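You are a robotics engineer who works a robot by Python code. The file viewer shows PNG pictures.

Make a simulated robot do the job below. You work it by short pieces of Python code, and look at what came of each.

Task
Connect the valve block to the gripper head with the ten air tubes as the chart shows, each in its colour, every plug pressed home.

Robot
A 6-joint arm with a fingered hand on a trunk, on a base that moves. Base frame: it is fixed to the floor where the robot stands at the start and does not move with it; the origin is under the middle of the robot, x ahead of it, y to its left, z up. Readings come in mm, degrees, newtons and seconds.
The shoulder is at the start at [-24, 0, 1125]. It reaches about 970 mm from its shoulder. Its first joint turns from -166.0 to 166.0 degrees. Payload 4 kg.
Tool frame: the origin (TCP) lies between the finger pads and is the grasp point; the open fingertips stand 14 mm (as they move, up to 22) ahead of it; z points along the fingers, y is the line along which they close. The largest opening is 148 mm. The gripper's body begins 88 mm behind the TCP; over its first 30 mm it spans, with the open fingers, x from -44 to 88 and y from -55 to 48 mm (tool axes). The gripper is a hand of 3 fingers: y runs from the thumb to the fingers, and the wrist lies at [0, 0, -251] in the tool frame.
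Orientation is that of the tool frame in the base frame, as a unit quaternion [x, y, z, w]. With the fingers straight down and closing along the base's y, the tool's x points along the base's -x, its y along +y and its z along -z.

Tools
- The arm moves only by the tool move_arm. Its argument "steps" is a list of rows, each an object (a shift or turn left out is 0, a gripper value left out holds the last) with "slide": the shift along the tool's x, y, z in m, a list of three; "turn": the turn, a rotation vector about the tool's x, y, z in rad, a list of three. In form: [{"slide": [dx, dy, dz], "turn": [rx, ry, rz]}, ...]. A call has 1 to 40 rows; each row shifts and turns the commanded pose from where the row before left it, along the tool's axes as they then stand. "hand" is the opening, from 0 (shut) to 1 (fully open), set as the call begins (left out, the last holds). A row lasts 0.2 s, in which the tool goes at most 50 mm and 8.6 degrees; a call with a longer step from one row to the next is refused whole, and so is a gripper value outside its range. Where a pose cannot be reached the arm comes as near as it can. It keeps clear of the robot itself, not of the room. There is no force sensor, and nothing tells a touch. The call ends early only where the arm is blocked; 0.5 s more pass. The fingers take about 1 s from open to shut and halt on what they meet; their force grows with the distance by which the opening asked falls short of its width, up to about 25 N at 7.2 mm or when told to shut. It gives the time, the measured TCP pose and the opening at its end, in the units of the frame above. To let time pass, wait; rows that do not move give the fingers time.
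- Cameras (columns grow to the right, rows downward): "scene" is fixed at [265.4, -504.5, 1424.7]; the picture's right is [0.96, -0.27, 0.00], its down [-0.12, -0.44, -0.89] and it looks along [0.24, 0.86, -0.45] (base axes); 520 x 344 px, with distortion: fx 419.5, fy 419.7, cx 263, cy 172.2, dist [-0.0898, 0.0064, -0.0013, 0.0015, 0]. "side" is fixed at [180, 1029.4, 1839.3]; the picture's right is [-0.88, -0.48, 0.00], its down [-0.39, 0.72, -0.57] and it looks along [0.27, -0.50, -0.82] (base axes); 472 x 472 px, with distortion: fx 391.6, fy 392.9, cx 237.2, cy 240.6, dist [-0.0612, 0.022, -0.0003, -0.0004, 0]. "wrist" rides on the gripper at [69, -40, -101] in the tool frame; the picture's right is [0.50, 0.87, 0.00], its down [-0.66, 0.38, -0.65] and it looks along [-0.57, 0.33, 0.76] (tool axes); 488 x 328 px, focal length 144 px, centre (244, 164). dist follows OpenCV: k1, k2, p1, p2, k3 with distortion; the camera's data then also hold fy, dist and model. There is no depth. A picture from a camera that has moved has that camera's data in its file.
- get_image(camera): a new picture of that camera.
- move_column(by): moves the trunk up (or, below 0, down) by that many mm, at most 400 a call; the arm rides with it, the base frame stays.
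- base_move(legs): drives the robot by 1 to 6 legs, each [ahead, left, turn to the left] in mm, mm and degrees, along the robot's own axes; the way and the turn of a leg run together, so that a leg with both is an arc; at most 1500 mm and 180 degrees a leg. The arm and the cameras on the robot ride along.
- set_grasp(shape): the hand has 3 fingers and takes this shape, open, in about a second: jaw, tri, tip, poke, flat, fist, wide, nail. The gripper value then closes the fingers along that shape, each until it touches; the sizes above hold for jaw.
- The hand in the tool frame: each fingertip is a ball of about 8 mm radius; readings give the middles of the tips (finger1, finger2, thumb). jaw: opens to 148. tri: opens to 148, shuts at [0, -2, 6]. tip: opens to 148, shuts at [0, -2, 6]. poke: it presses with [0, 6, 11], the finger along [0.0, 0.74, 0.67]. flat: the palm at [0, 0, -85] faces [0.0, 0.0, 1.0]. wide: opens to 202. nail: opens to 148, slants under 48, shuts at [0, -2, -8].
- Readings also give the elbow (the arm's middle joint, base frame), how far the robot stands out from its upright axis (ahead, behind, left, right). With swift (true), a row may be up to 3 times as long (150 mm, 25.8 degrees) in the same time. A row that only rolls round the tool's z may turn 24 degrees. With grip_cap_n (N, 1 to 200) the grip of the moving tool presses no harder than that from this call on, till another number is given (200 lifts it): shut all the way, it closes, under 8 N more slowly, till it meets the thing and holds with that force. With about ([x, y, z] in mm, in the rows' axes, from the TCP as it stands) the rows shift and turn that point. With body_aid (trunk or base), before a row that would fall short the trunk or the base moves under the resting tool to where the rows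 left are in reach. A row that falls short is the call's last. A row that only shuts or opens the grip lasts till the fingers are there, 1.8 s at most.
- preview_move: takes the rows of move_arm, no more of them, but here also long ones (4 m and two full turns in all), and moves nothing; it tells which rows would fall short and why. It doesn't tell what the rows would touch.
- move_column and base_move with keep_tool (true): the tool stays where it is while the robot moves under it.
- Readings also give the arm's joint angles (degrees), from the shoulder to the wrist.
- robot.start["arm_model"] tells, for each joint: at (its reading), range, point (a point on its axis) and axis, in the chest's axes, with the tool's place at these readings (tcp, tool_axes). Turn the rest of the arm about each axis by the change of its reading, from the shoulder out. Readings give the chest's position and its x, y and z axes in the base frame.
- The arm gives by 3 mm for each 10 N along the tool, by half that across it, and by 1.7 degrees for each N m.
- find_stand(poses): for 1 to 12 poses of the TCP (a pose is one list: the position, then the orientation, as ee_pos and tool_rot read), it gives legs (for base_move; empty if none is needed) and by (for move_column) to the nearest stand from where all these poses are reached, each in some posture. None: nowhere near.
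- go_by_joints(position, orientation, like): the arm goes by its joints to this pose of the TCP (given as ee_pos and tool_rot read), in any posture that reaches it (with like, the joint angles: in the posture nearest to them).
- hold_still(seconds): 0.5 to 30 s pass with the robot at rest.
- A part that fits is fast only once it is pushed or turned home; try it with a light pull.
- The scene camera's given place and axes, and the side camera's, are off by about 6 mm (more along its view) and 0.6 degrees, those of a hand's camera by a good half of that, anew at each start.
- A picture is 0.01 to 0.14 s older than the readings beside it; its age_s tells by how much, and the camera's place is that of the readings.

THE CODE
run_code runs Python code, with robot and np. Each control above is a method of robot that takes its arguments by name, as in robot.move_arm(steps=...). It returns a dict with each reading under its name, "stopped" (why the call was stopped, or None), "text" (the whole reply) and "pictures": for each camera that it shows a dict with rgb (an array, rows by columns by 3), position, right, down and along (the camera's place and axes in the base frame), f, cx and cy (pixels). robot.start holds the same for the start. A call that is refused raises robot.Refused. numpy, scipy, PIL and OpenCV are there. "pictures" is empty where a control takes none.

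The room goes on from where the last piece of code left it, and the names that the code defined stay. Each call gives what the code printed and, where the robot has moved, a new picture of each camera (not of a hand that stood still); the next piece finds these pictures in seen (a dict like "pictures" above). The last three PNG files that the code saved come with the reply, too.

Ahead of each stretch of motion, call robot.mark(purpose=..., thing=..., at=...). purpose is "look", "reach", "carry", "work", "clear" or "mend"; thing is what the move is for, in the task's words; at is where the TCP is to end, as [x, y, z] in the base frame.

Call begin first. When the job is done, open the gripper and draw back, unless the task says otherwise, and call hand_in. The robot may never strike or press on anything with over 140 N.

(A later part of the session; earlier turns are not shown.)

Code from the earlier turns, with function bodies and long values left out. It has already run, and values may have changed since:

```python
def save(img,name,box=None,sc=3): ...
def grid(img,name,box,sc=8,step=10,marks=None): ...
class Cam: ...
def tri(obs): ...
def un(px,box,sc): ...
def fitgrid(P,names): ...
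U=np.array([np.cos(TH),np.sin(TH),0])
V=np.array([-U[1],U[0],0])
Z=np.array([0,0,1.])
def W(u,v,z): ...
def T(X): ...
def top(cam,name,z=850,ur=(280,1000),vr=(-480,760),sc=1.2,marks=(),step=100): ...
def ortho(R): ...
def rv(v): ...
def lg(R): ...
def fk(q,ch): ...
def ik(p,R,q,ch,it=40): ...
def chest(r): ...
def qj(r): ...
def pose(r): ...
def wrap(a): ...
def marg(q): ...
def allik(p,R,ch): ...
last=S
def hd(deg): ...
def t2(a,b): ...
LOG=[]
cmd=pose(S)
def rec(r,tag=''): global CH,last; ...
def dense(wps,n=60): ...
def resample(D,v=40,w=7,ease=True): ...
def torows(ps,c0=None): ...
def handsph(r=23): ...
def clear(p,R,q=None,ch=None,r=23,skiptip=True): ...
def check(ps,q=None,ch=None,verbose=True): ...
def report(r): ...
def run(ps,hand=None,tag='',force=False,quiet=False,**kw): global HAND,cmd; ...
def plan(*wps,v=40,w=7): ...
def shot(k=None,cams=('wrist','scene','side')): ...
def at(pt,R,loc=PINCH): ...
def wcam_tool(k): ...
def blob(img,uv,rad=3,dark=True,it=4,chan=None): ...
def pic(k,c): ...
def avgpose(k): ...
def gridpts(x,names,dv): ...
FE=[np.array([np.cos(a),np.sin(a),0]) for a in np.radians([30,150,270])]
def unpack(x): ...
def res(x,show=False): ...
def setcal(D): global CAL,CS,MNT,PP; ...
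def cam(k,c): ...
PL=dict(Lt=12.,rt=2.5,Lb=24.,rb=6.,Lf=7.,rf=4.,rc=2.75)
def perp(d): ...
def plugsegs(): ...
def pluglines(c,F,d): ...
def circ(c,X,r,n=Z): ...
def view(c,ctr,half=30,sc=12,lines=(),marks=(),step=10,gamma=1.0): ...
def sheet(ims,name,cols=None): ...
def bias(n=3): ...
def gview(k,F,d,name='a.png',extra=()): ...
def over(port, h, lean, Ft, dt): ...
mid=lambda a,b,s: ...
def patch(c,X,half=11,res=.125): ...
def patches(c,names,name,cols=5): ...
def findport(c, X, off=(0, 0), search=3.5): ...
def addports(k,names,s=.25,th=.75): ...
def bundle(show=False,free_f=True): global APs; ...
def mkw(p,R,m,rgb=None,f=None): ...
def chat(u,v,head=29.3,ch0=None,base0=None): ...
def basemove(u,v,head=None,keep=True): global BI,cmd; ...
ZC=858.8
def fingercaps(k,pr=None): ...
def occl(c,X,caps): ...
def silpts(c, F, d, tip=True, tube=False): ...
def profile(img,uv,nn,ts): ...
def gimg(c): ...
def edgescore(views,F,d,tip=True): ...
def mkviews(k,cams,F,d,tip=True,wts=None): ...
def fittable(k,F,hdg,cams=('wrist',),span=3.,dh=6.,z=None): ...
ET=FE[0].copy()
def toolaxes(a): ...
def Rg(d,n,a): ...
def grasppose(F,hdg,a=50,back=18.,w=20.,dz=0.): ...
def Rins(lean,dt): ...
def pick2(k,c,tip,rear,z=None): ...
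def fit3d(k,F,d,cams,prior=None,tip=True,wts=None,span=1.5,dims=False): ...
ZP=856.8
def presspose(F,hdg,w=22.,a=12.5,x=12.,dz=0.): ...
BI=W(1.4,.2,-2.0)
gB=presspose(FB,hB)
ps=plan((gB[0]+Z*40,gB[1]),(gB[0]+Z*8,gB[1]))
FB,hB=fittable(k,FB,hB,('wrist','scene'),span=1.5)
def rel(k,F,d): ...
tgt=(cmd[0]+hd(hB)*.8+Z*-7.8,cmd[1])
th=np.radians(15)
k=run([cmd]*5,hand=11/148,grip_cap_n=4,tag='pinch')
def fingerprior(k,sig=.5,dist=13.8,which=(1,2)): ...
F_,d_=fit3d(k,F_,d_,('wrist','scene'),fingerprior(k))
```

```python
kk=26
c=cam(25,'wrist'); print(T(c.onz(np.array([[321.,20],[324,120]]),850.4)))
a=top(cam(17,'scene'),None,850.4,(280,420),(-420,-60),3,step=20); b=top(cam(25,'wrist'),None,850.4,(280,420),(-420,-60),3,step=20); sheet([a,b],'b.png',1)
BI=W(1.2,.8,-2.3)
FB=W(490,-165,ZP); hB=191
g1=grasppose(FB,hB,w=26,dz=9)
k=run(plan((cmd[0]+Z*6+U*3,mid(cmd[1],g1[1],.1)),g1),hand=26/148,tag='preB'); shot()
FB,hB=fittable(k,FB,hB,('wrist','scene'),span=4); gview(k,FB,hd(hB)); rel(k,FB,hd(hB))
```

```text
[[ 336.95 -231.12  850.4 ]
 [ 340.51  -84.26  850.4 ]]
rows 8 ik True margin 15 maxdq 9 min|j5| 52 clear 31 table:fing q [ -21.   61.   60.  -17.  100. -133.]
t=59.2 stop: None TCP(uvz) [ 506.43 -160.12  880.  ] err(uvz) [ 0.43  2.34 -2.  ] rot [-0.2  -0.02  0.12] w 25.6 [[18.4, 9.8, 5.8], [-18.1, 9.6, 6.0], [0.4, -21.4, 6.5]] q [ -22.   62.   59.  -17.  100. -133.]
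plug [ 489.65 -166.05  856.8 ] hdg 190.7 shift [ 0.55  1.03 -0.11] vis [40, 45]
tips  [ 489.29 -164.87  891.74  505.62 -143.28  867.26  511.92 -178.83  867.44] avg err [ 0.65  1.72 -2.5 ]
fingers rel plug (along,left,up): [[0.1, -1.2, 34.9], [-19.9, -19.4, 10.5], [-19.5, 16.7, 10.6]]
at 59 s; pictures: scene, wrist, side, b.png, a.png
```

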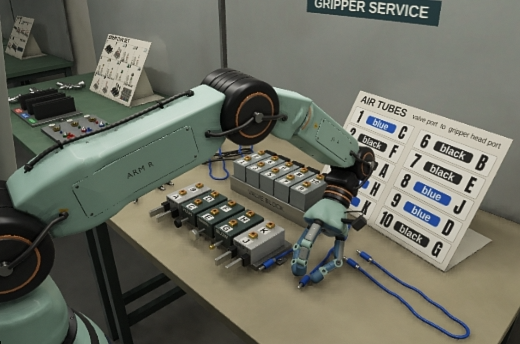

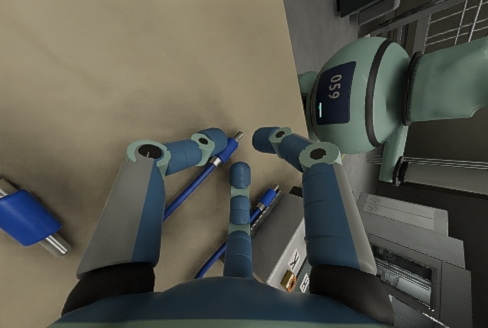

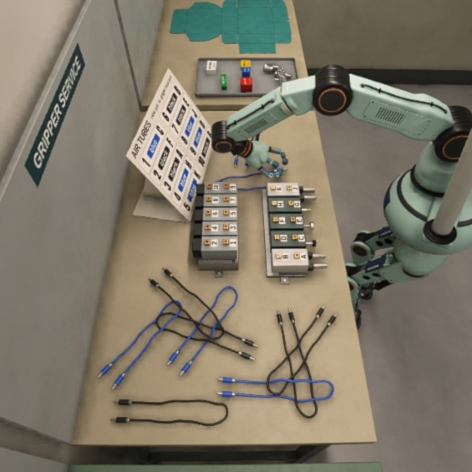

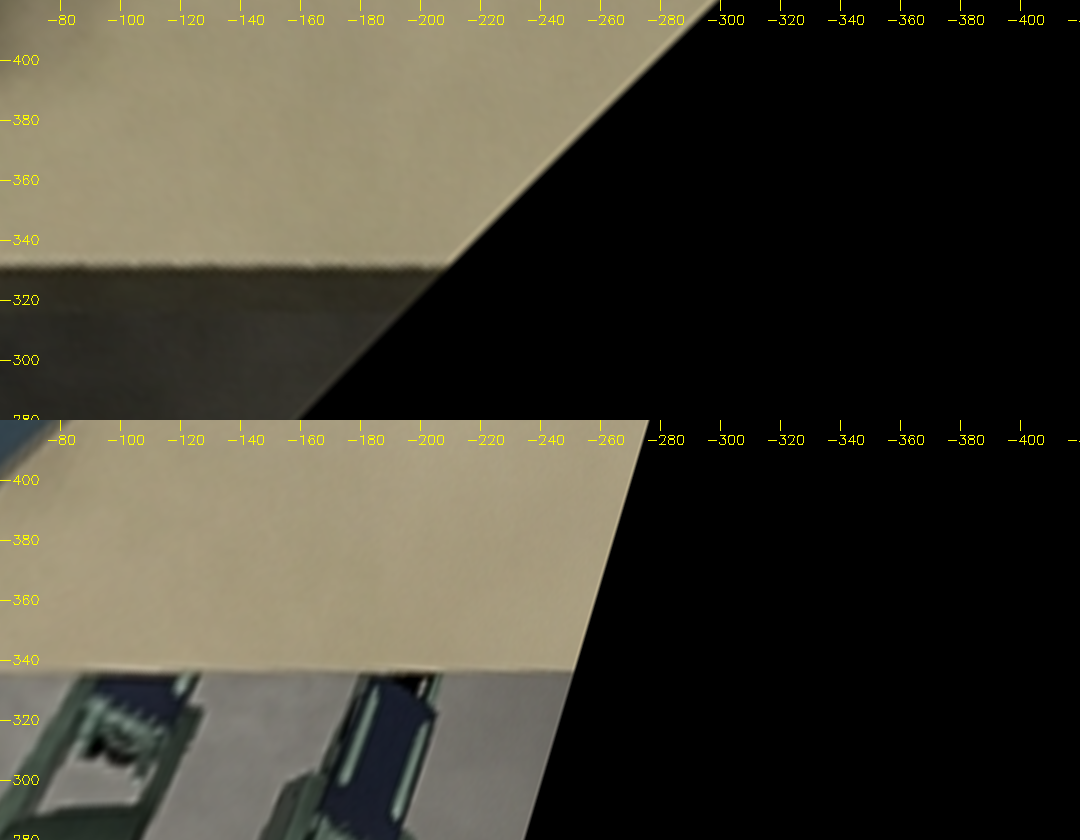

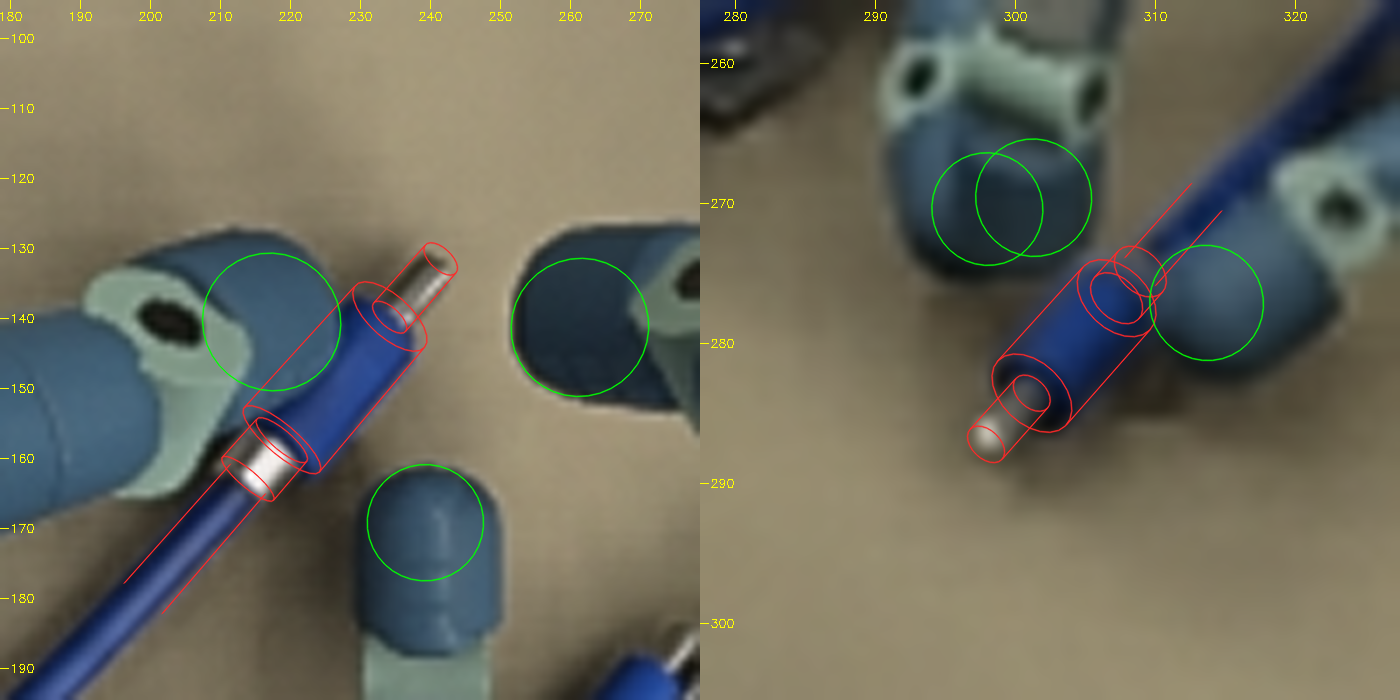

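```python
BI=(BI+avgpose(k)[0]-cmd[0])/2
gB=grasppose(FB,hB,w=19,dz=-1.5,back=18)
k=run(plan(gB,v=5),hand=19/148,tag='downB'); LOG[k]['touch']=True
k=run([cmd]*4,hand=11/148,grip_cap_n=6,tag='pinch'); LOG[k]['touch']=True
Fe=W(278,-200,ZP); hE=184
gE=grasppose(Fe,hE,w=19,dz=0,back=18)
robot.mark(purpose='mend',thing='blue tube, plug to the table edge',at=[float(x) for x in gE[0]])
ps=plan((cmd[0]+Z*6+hd(hB)*15,cmd[1]),(gE[0]+Z*5+U*60+V*6,mid(cmd[1],gE[1],.7)),(gE[0]+Z*1,gE[1]),v=25)
k=run(ps,tag='slide'); shot()
def infit(k,F,d,cams=('wrist',),span=1.5,**kw):
    F,d=fit3d(k,F,d,cams,fingerprior(k,**kw),span=span); return F,d
F_,d_=infit(k,Fe+Z*2,hd(hE)); print(T(F_),T(d_)); rel(k,F_,d_)
c=cam(k,'wrist'); sheet([view(c,(232,155),50,7,pluglines(c,F_,d_)),grid(pic(k,'scene'),None,(190,200,370,344),4,20)],'a.png')
```

```text
rows 5 ik True margin 15 maxdq 0 min|j5| 100 clear 19 table:fing q [ -21.   63.   59.  -16.  100. -133.]
t=60.7 stop: None TCP(uvz) [ 506.7  -162.91  868.9 ] err(uvz) [ 0.76  1.16 -1.36] rot [-0.2  -0.01  0.44] w 19.9 [[11.5, 5.1, 3.7], [-11.3, 7.4, 3.8], [0.0, -15.7, 4.1]] q [ -21.   63.   59.  -17.  100. -133.]
rows 4 ik True margin 15 maxdq 0 min|j5| 100 clear 19 table:fing q [ -21.   63.   59.  -16.  100. -133.]
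t=62.0 stop: None TCP(uvz) [ 507.01 -162.97  868.7 ] err(uvz) [ 1.07  1.1  -1.56] rot [-0.31 -0.03  0.49] w 16.8 [[8.8, 5.4, 3.7], [-10.2, 7.6, 3.9], [-0.5, -15.2, 5.2]] q [ -21.   63.   58.  -17.  100. -133.]
rows 11 ik True margin 17 maxdq 7 min|j5| 70 clear 22 table:fing q [ -10.   41.  110.  -19.   70. -127.]
t=64.6 stop: None TCP(uvz) [ 294.28 -199.77  869.6 ] err(uvz) [-0.27  0.26 -3.16] rot [ 0.14 -0.19  0.52] w 11.3 [[11.2, 6.7, 7.0], [-11.1, 6.6, 5.2], [0.7, -14.1, 6.2]] q [ -10.   42.  110.  -20.   70. -128.]
[ 278.92 -202.24  863.06] [-0.93 -0.09  0.35]
fingers rel plug (along,left,up): [[2.2, -1.0, 12.1], [-15.7, -11.7, 4.2], [-14.8, 12.1, 3.0]]
at 65 s; pictures: scene, wrist, side, a.png
```

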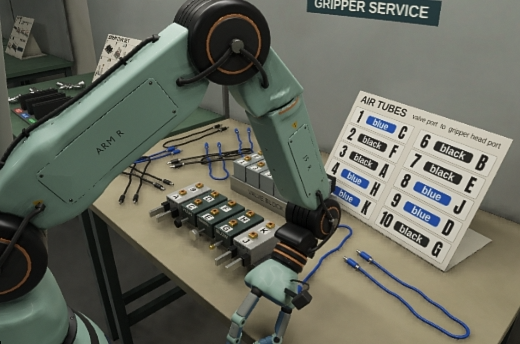

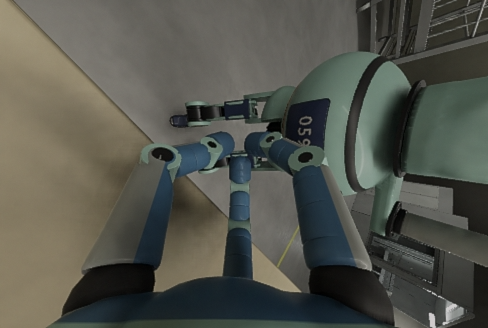

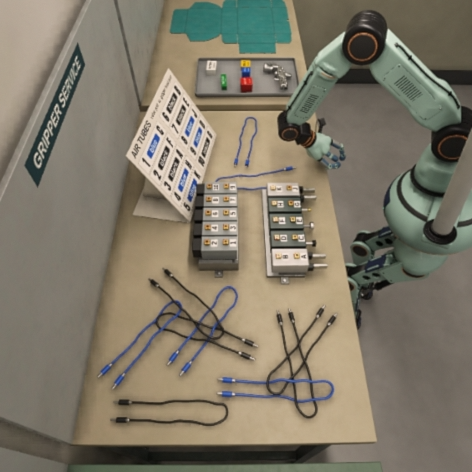

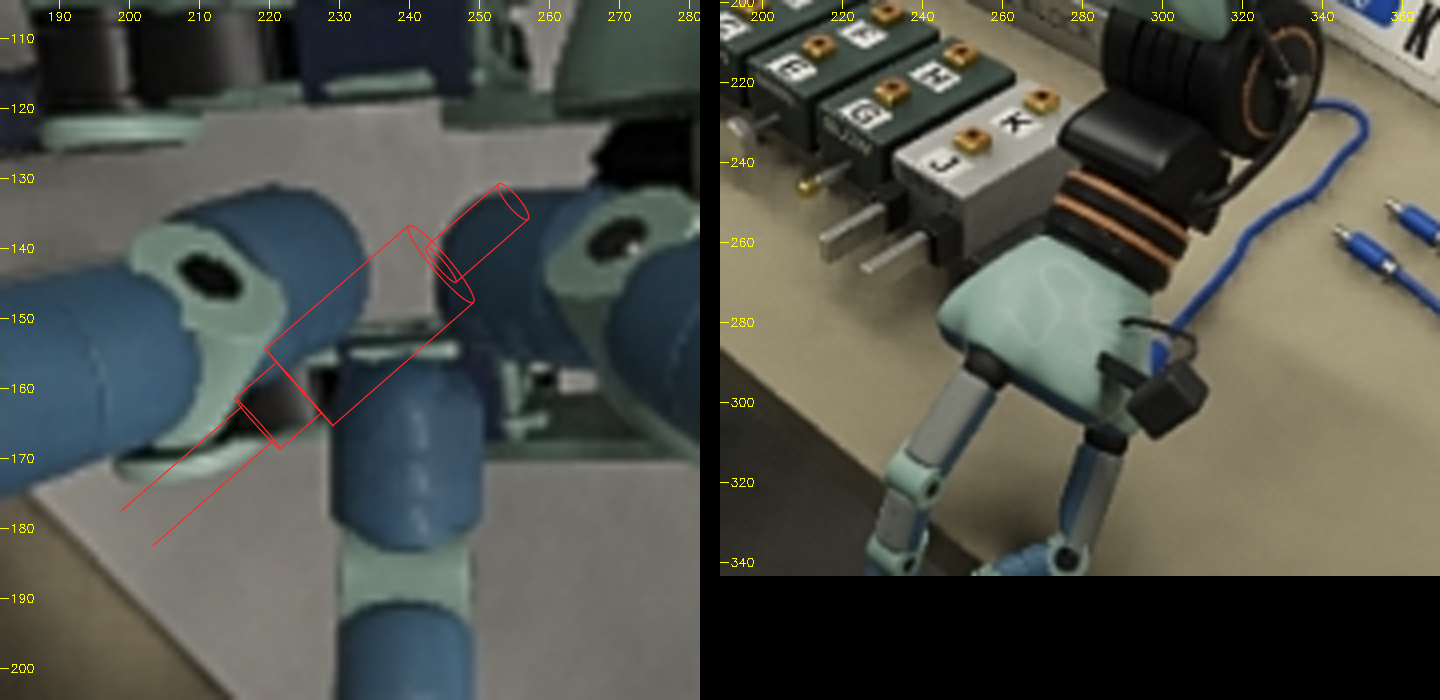

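```python
R_=Rg(hd(192),Z,0)
robot.mark(purpose='mend',thing='blue tube, plug',at=[float(x) for x in W(470,-168,900)])
k=run(plan((cmd[0]+W(15,0,40),mid(cmd[1],R_,.15)),(W(420,-175,950),R_)),tag='up')
r=robot.set_grasp(shape='nail'); rec(r,'nail'); print(r['text'])
R_=rv(Z*np.radians(-30))@R_
k=run(plan((W(475,-168,920),R_))+[(W(475,-168,920),R_)]*3,hand=24/148,tag='nail24'); shot()
p,R=avgpose(k); tips=p+np.array(last['fingertips'])@R.T
ims=[]
for c,h,s in [('wrist',110,4),('scene',44,10)]:
    cc=cam(k,c); ims.append(view(cc,cc.proj(p+Z*15),h,s,[(circ(cc,t,8,(t-cc.p)/np.linalg.norm(t-cc.p)),(0,255,0)) for t in tips],step=20))
sheet(ims,'a.png')
```

```text
rows 9 ik True margin 22 maxdq 7 min|j5| 35 clear 43 table:fing q [ -10.   14.  124.   -2.   35. -150.]
t=66.8 stop: None TCP(uvz) [ 421.83 -173.76  948.7 ] err(uvz) [ 1.83  1.24 -1.3 ] rot [-0.23 -0.03 -0.1 ] w 11.4 [[11.2, 6.7, 7.0], [-11.1, 6.6, 5.2], [0.7, -14.1, 6.2]] q [ -10.   14.  123.   -3.   35. -149.]
time: 67.7
ee_pos: [453.0, 54.8, 948.7]
tool_rot: [-0.582, 0.813, -0.002, 0.0]
grip_width: 138.9
shape: nail
fingertips: [[69.0, 40.1, 6.7], [-66.3, 38.1, 7.9], [0.3, -78.6, 8.3]]
joint angles: [-9.9, 14.0, 0.0, 123.4, -2.7, 35.1, -149.1]
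elbow: [224.3, 11.8, 1459.0]
trunk travel left (down, up): [-275.0, 42.0]
robot x, y, heading: [78.1, -11.3, 0.3]
stands out: [458.0, 278.0, 364.0, 260.0]
chest position: [27.0, -11.6, 1129.2]
chest axes: [[0.9912, 0.001, -0.1322], [-0.001, 1.0, 0.0], [0.1322, 0.0001, 0.9912]]
rows 9 ik True margin 24 maxdq 8 min|j5| 35 clear 84 head:fing q [ -13.   23.  115.   -3.   35. -116.]
t=70.1 stop: None TCP(uvz) [ 475.37 -167.23  917.7 ] err(uvz) [ 0.37  0.77 -2.3 ] rot [-0.36 -0.06  0.43] w 26.6 [[18.4, 10.4, -7.5], [-18.8, 10.2, -8.2], [0.7, -21.6, -8.3]] q [ -13.   23.  115.   -4.   35. -116.]
at 70 s; pictures: scene, wrist, side, a.png
```

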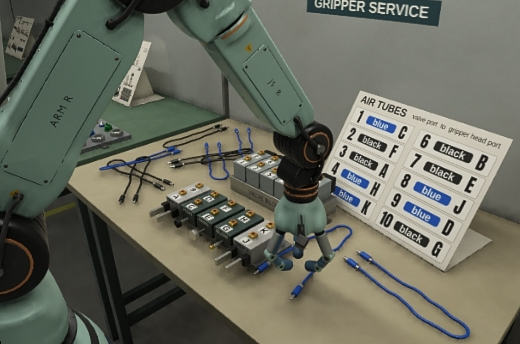

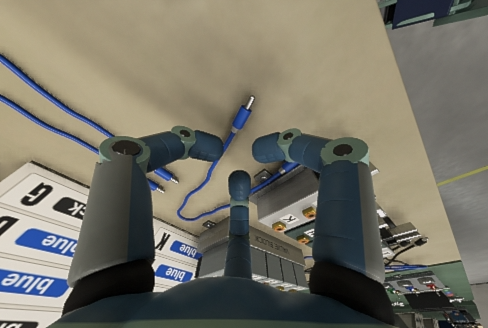

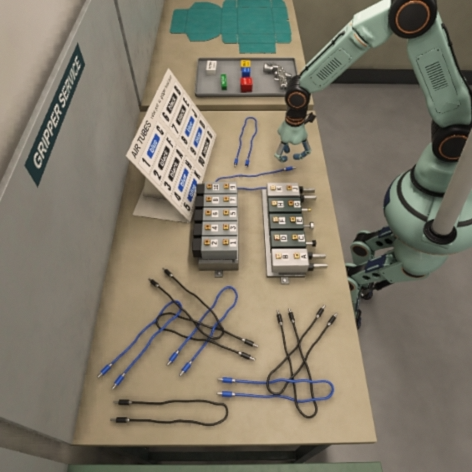

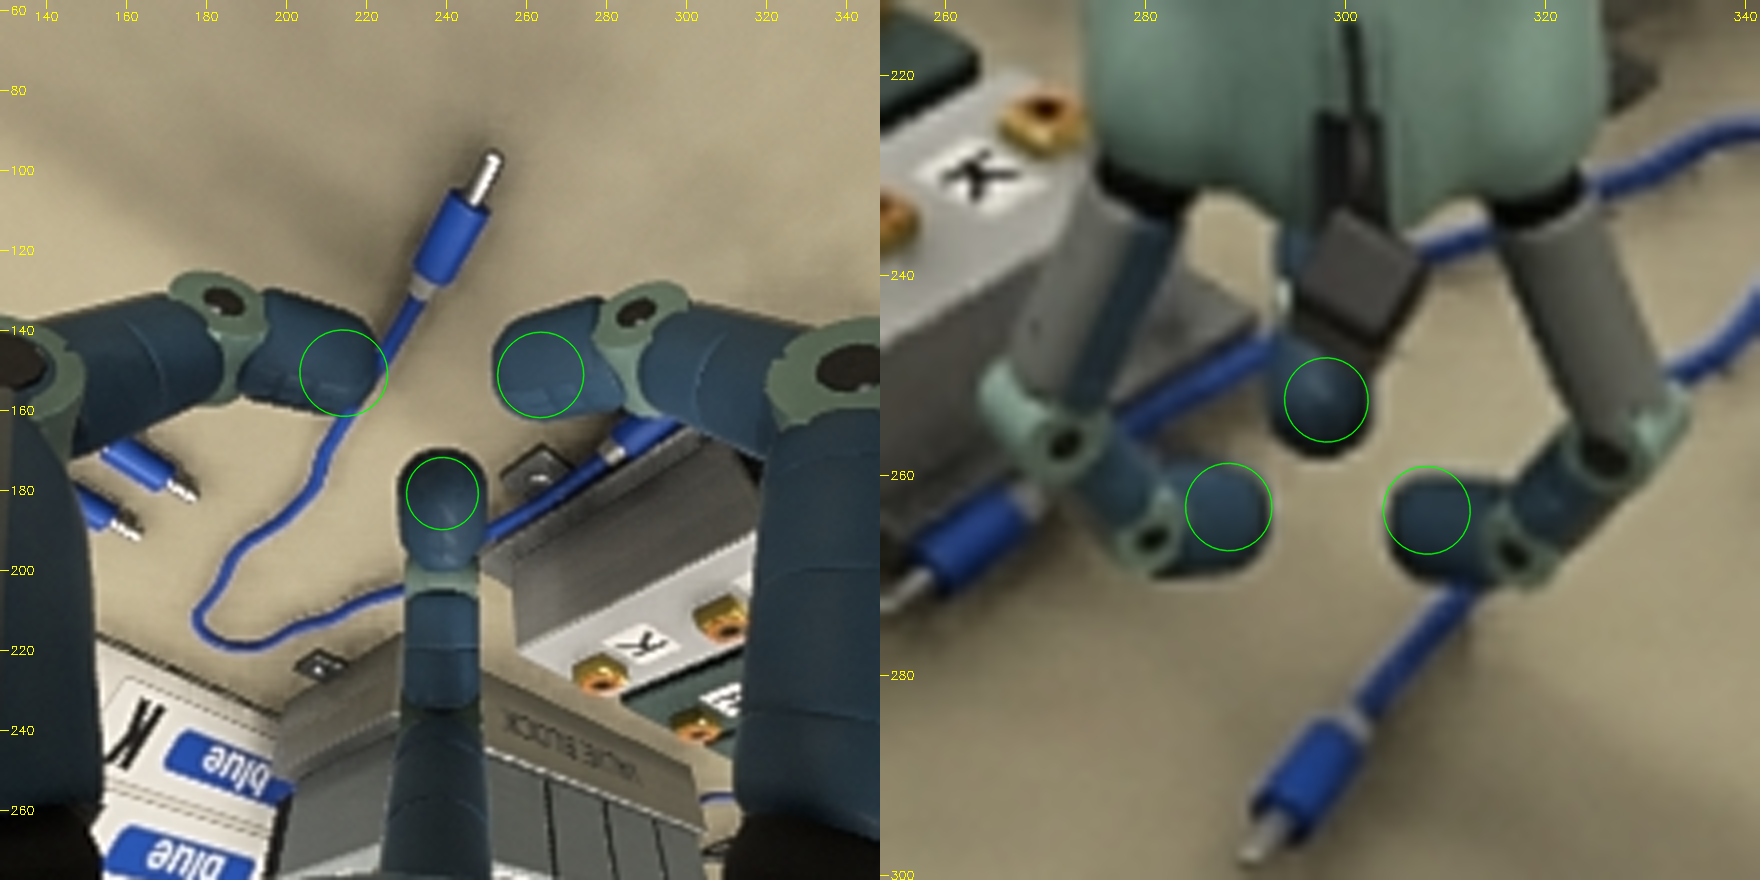

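```python
def fingercaps(k,pr=None):
    p,R=pr or avgpose(k); out=[]; nail=LOG[k]['r']['shape']=='nail'
    for f,t in enumerate(np.array(LOG[k]['r']['fingertips'])):
        e=FE[f]; r=t@e
        if nail: j2=t+e*21.5-Z*1; j1=e*(r*.6+49)+Z*-41
        elif f<2: j2=e*(38.7+(r-23)*.70)+Z*(-8.9-(r-23)*.1+(t[2]-6)*.5); j1=e*(51.3+(r-23)*.3)+Z*(-40.6-(r-23)*.1)
        else: j2=e*(34.7+(r-22.3)*.78)+Z*(-14.6+(t[2]-6)*.5); j1=e*(48+(r-22.3)*.4)+Z*(-44.)
        b=e*37+Z*-92; t2_=t+(j2-t)/np.linalg.norm(j2-t)*2
        for a_,b_,rad in ((t2_,j2,10.3),(j2,j1,10.5),(j1,b,12)): out.append((p+R@a_,p+R@b_,rad))
    out.append((p+R@np.array([0,0,-125.]),p+R@np.array([0,0,-200.]),48))
    return out
F_,h_=pick2(k,'wrist',(252,95.5),(234,129.5)); FB,hB=fittable(k,F_,h_,('wrist','scene'),span=2)
BI=(BI+avgpose(k)[0]-cmd[0])/2
def nailpose(F,hdg,dz=0.,sg=1):
    d=hd(hdg)*sg; R=np.stack([d,np.cross(-Z,d),-Z],1); X=F-12*hd(hdg); X[2]=ZC+dz
    return at(X-BI,R,np.array([0,-5.5,-8.]))
gN=nailpose(FB,hB,dz=.5)
ps=plan((gN[0]+Z*20,gN[1]),v=30)+resample(dense([(gN[0]+Z*20,gN[1]),gN]),7)
k=run(ps,hand=32/148,tag='downN',force=True); shot(); LOG[k]['touch']=True
gview(k,FB,hd(hB),'b.png'); rel(k,FB,hd(hB))
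```

```text
plug [ 458.13 -175.72  856.8 ] hdg 196.1 shift [ 0.26 -0.58  0.33] vis [49, 49]
rows 7 ik True margin 30 maxdq 3 min|j5| 26 clear 29 table:fing q [ -12.   30.  117.   -4.   26. -120.]
t=71.8 stop: None TCP(uvz) [ 468.99 -168.81  852.9 ] err(uvz) [ 1.66 -0.5  -1.03] rot [ 0.09 -0.24  0.03] w 31.9 [[20.4, 11.8, -8.2], [-21.0, 12.0, -8.8], [0.2, -23.9, -8.6]] q [ -12.   30.  116.   -3.   25. -120.]
tips  [ 446.16 -162.98  860.06  485.86 -151.25  860.89  475.51 -191.64  860.58] avg err [ 1.76 -0.31 -1.95]
fingers rel plug (along,left,up): [[8.0, -15.6, 3.3], [-33.4, -15.8, 4.1], [-12.3, 20.1, 3.8]]
at 72 s; pictures: scene, wrist, side, b.png
```

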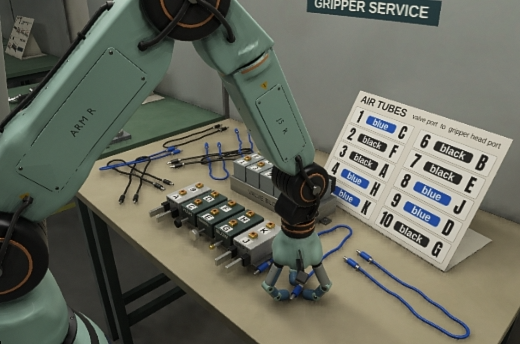

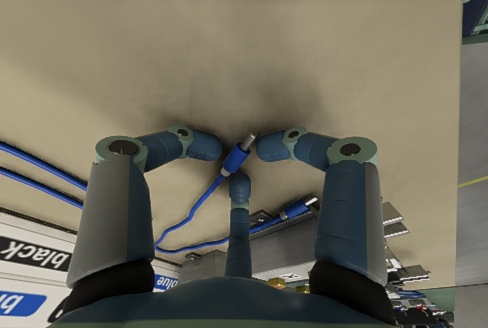

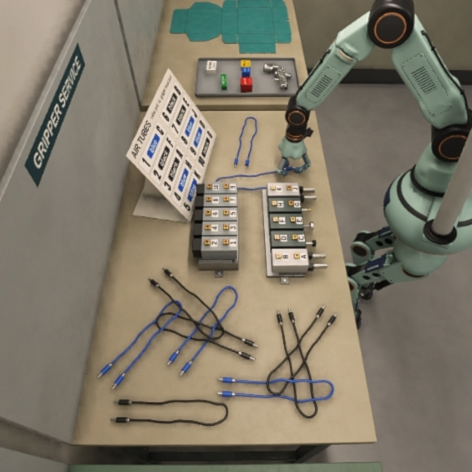

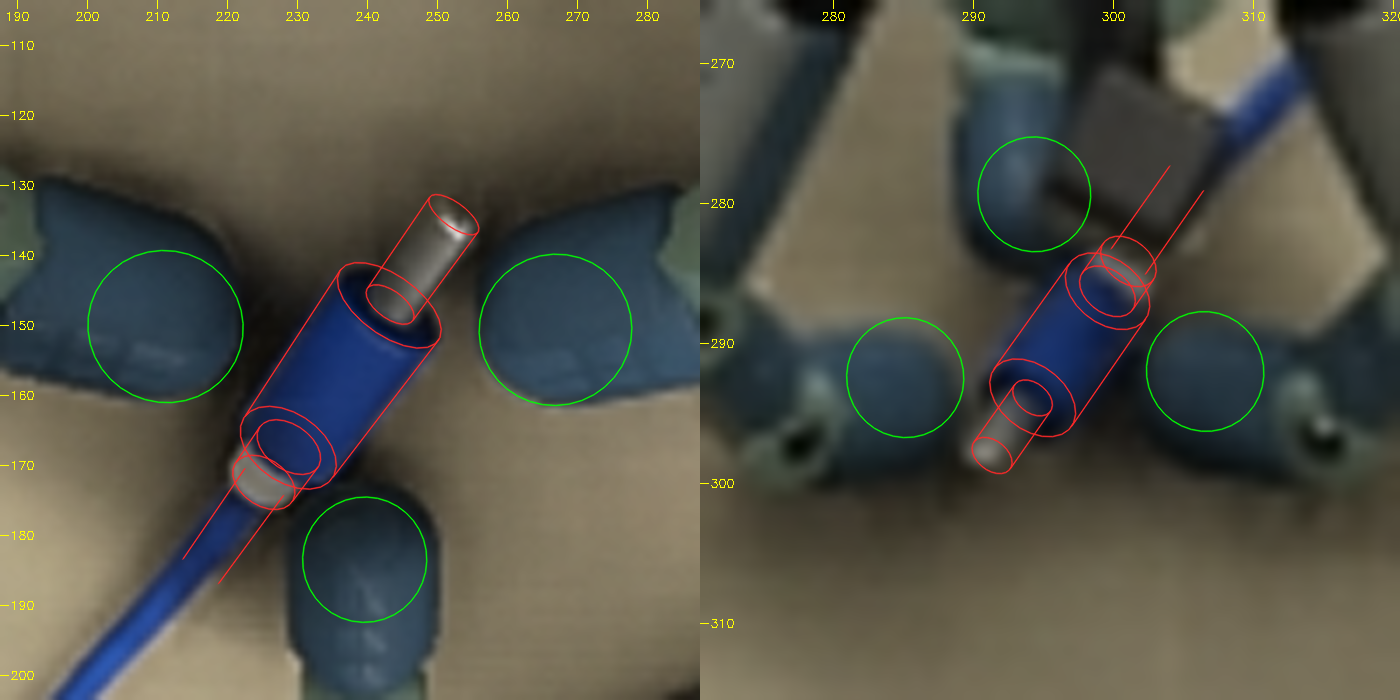

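```python
tgt=(cmd[0]+W(-.3,.8,-1.8),cmd[1])
k=run([tgt]*2,tag='downN',force=True); shot(); LOG[k]['touch']=True; rel(k,FB,hd(hB)); print(T(avgpose(k)[0]-cmd[0]))
k=run([tgt]*4,hand=0,grip_cap_n=5,tag='shutN',force=True); shot(); LOG[k]['touch']=True
F_,d_=fit3d(k,FB+Z,hd(hB),('wrist','scene'),span=2); print(T(F_),T(d_))
gview(k,F_,d_); rel(k,F_,d_)
```

```text
rows 2 ik True margin 30 maxdq 1 min|j5| 26 clear 27 table:fing q [ -12.   30.  117.   -4.   26. -120.]
t=72.3 stop: None TCP(uvz) [ 469.53 -166.82  851.3 ] err(uvz) [ 2.5   0.69 -0.83] rot [ 0.19 -0.37  0.13] w 31.9 [[20.4, 11.8, -8.2], [-21.0, 12.0, -8.8], [0.2, -23.9, -8.6]] q [ -12.   31.  116.   -3.   25. -120.]
fingers rel plug (along,left,up): [[7.4, -17.2, 2.0], [-34.0, -17.5, 2.9], [-12.9, 18.5, 2.5]]
[ 2.2   0.64 -1.4 ]
rows 4 ik True margin 30 maxdq 0 min|j5| 26 clear 27 table:fing q [ -12.   30.  117.   -4.   26. -120.]
t=74.3 stop: None TCP(uvz) [ 468.23 -166.89  849.9 ] err(uvz) [ 1.2   0.62 -2.23] rot [ 0.19 -0.37  0.13] w 16.1 [[12.7, 8.6, -8.4], [-11.7, 7.0, -9.4], [0.8, -15.9, -8.6]] q [ -12.   31.  116.   -3.   25. -120.]
[ 458.25 -174.47  856.59] [-0.98 -0.18 -0.05]
tips  [ 454.19 -162.35  858.23  478.06 -157.08  859.41  472.46 -182.56  858.53] avg err [ 1.82  0.46 -2.2 ]
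fingers rel plug (along,left,up): [[1.7, -12.7, 1.7], [-22.8, -13.5, 1.8], [-12.6, 10.5, 1.4]]
at 74 s; pictures: scene, wrist, side, a.png
```

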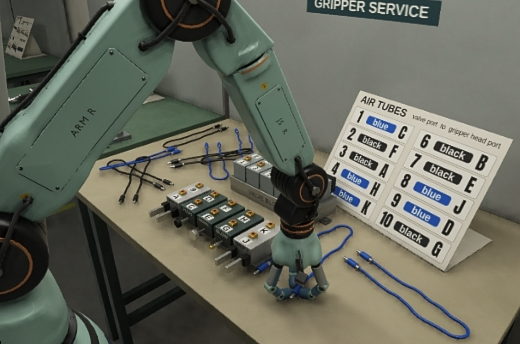

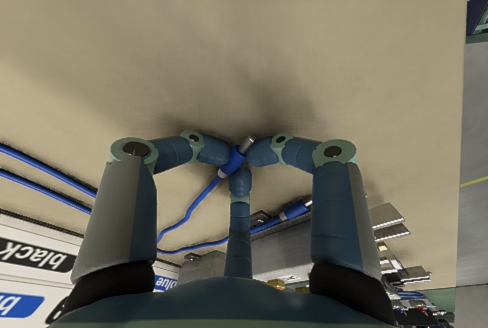

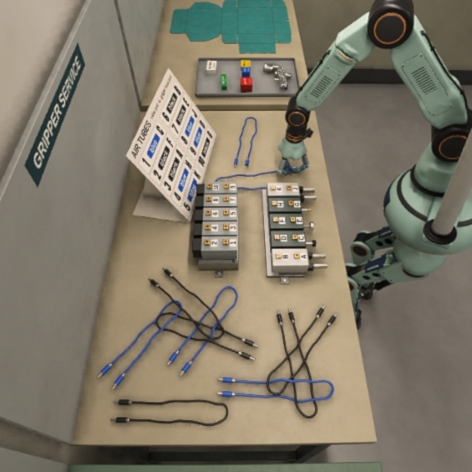

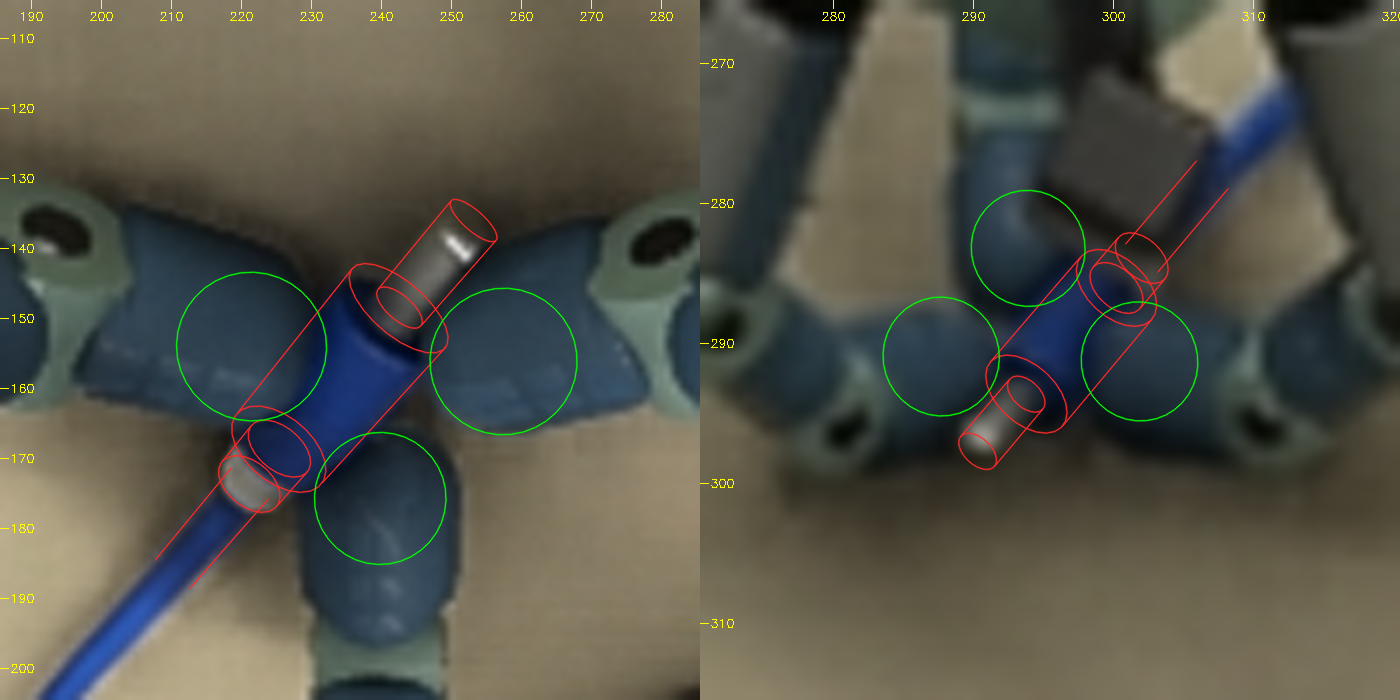

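```python
Fe=W(280,-215,ZP); hE=186
gE=nailpose(Fe,hE,dz=0)
robot.mark(purpose='mend',thing='blue tube, plug to the table edge',at=[float(x) for x in gE[0]])
ps=plan((cmd[0]+Z*7+hd(hB)*8,cmd[1]),(gE[0]+Z*7+U*70+V*10,mid(cmd[1],gE[1],.6)),(gE[0]+Z*1.5,gE[1]),v=22); check(ps)
k=run(ps[:4],tag='slide',force=True); shot()
if last['grip_width']>10: k=run(ps[4:],tag='slide',force=True); shot()
save(pic(k,'wrist'),'a.png',sc=2); save(pic(k,'scene'),'b.png',box=(180,180,400,344),sc=5)
```

```text
rows 11 ik True margin 4 maxdq 3 min|j5| 10 clear 32 table:fing q [   6.   20.  143.    4.   10. -135.]
rows 4 ik True margin 20 maxdq 3 min|j5| 21 clear 34 table:fing q [  -7.   25.  127.   -2.   21. -124.]
t=75.5 stop: None TCP(uvz) [ 403.72 -186.42  859.7 ] err(uvz) [-0.12  1.52 -0.58] rot [ 0.1  -0.13  0.23] w 15.8 [[13.4, 7.0, -9.3], [-11.7, 7.0, -9.4], [0.8, -15.9, -8.6]] q [  -7.   25.  127.   -2.   20. -124.]
rows 7 ik True margin 4 maxdq 3 min|j5| 10 clear 32 table:fing q [   6.   20.  143.    4.   10. -135.]
t=77.4 stop: None TCP(uvz) [ 291.82 -207.22  853.5 ] err(uvz) [ 1.27  2.25 -1.43] rot [0.   0.   0.19] w 15.8 [[13.4, 7.0, -9.3], [-11.7, 7.0, -9.4], [0.8, -15.9, -8.6]] q [   5.   20.  143.    5.    9. -135.]
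at 77 s; pictures: scene, wrist, side, a.png, b.png
```

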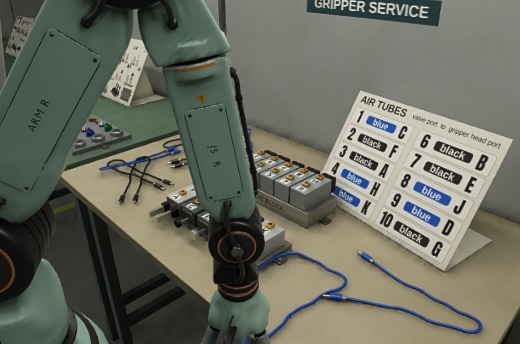

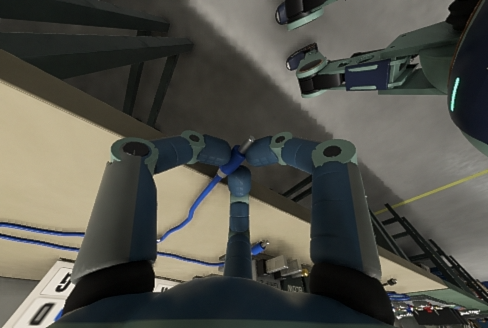

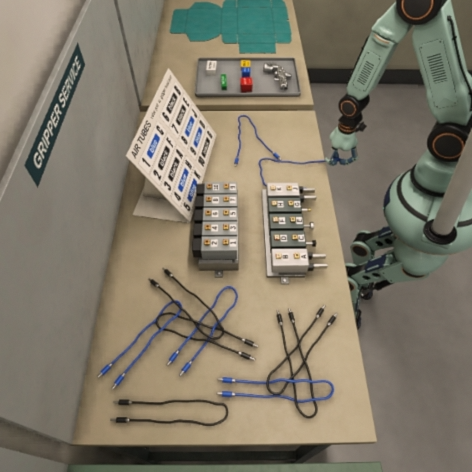

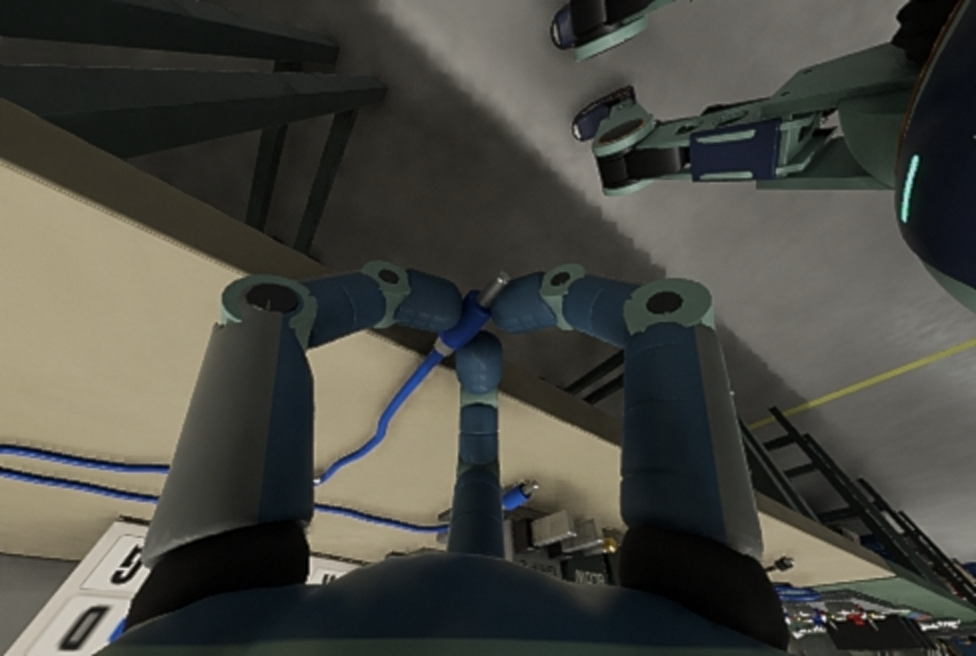

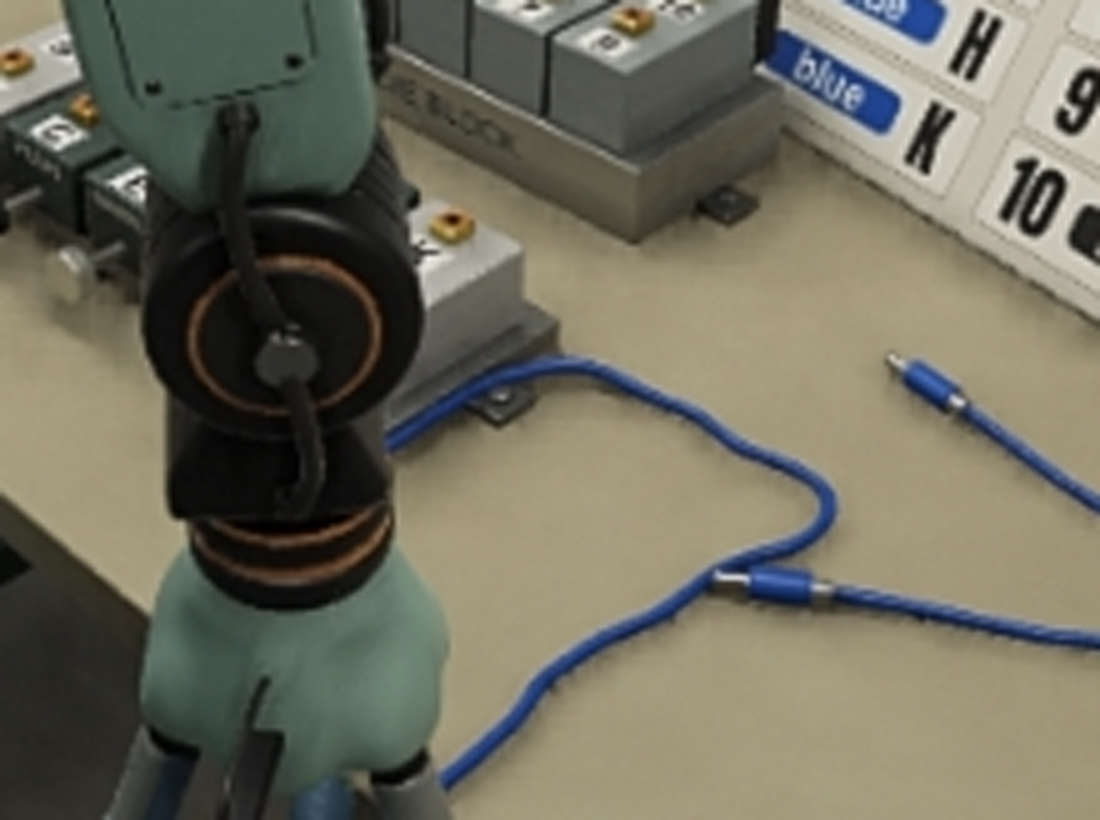

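```python
k=run(plan((cmd[0]-Z*3,cmd[1])),tag='set',force=True)
k=run([cmd]*3,hand=40/148,tag='release',force=True); shot(); kr=k
R_=mid(cmd[1],Rg(hd(186),Z,50),.55)
k=run(plan((cmd[0]+W(5,0,30),mid(cmd[1],R_,.1)),(cmd[0]+W(25,0,75),R_)),tag='up'); shot()
sheet([view(cam(kr,'wrist'),(236,160),60,6),view(cam(k,'wrist'),(236,140),90,4)],'a.png')
a=top(cam(k,'side'),None,855,(240,760),(-520,-20),1.6,step=50); b=top(cam(k,'scene'),None,855,(240,760),(-520,-20),1.6,step=50); sheet([a,b],'b.png')
```

```text
rows 1 ik True margin 4 maxdq 0 min|j5| 9 clear 30 table:fing q [   6.   20.  143.    5.    9. -135.]
t=77.8 stop: None TCP(uvz) [ 292.51 -207.84  849.8 ] err(uvz) [ 1.96  1.64 -2.13] rot [0.   0.   0.19] w 15.8 [[13.4, 7.0, -9.3], [-11.7, 7.0, -9.4], [0.8, -15.9, -8.6]] q [   5.   21.  143.    5.    9. -135.]
rows 3 ik True margin 4 maxdq 1 min|j5| 9 clear 30 table:fing q [   6.   20.  143.    5.    9. -135.]
t=79.2 stop: None TCP(uvz) [ 292.25 -207.69  849.9 ] err(uvz) [ 1.69  1.79 -2.03] rot [0.   0.   0.19] w 38.1 [[23.5, 14.1, -9.3], [-23.8, 13.4, -8.0], [-0.3, -28.8, -8.0]] q [   5.   21.  143.    4.    9. -135.]
rows 7 ik True margin 5 maxdq 12 min|j5| 14 clear 45 table:fing q [  -5.   23.  120.  -13.   56. -126.]
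t=81.1 stop: None TCP(uvz) [ 316.01 -207.84  925.  ] err(uvz) [ 0.46  1.64 -1.93] rot [ 0.06 -0.28  0.28] w 38.1 [[23.5, 14.1, -9.3], [-23.8, 13.4, -8.0], [-0.3, -28.8, -8.0]] q [  -5.   23.  120.  -14.   56. -126.]
at 81 s; pictures: scene, wrist, side, a.png, b.png
```

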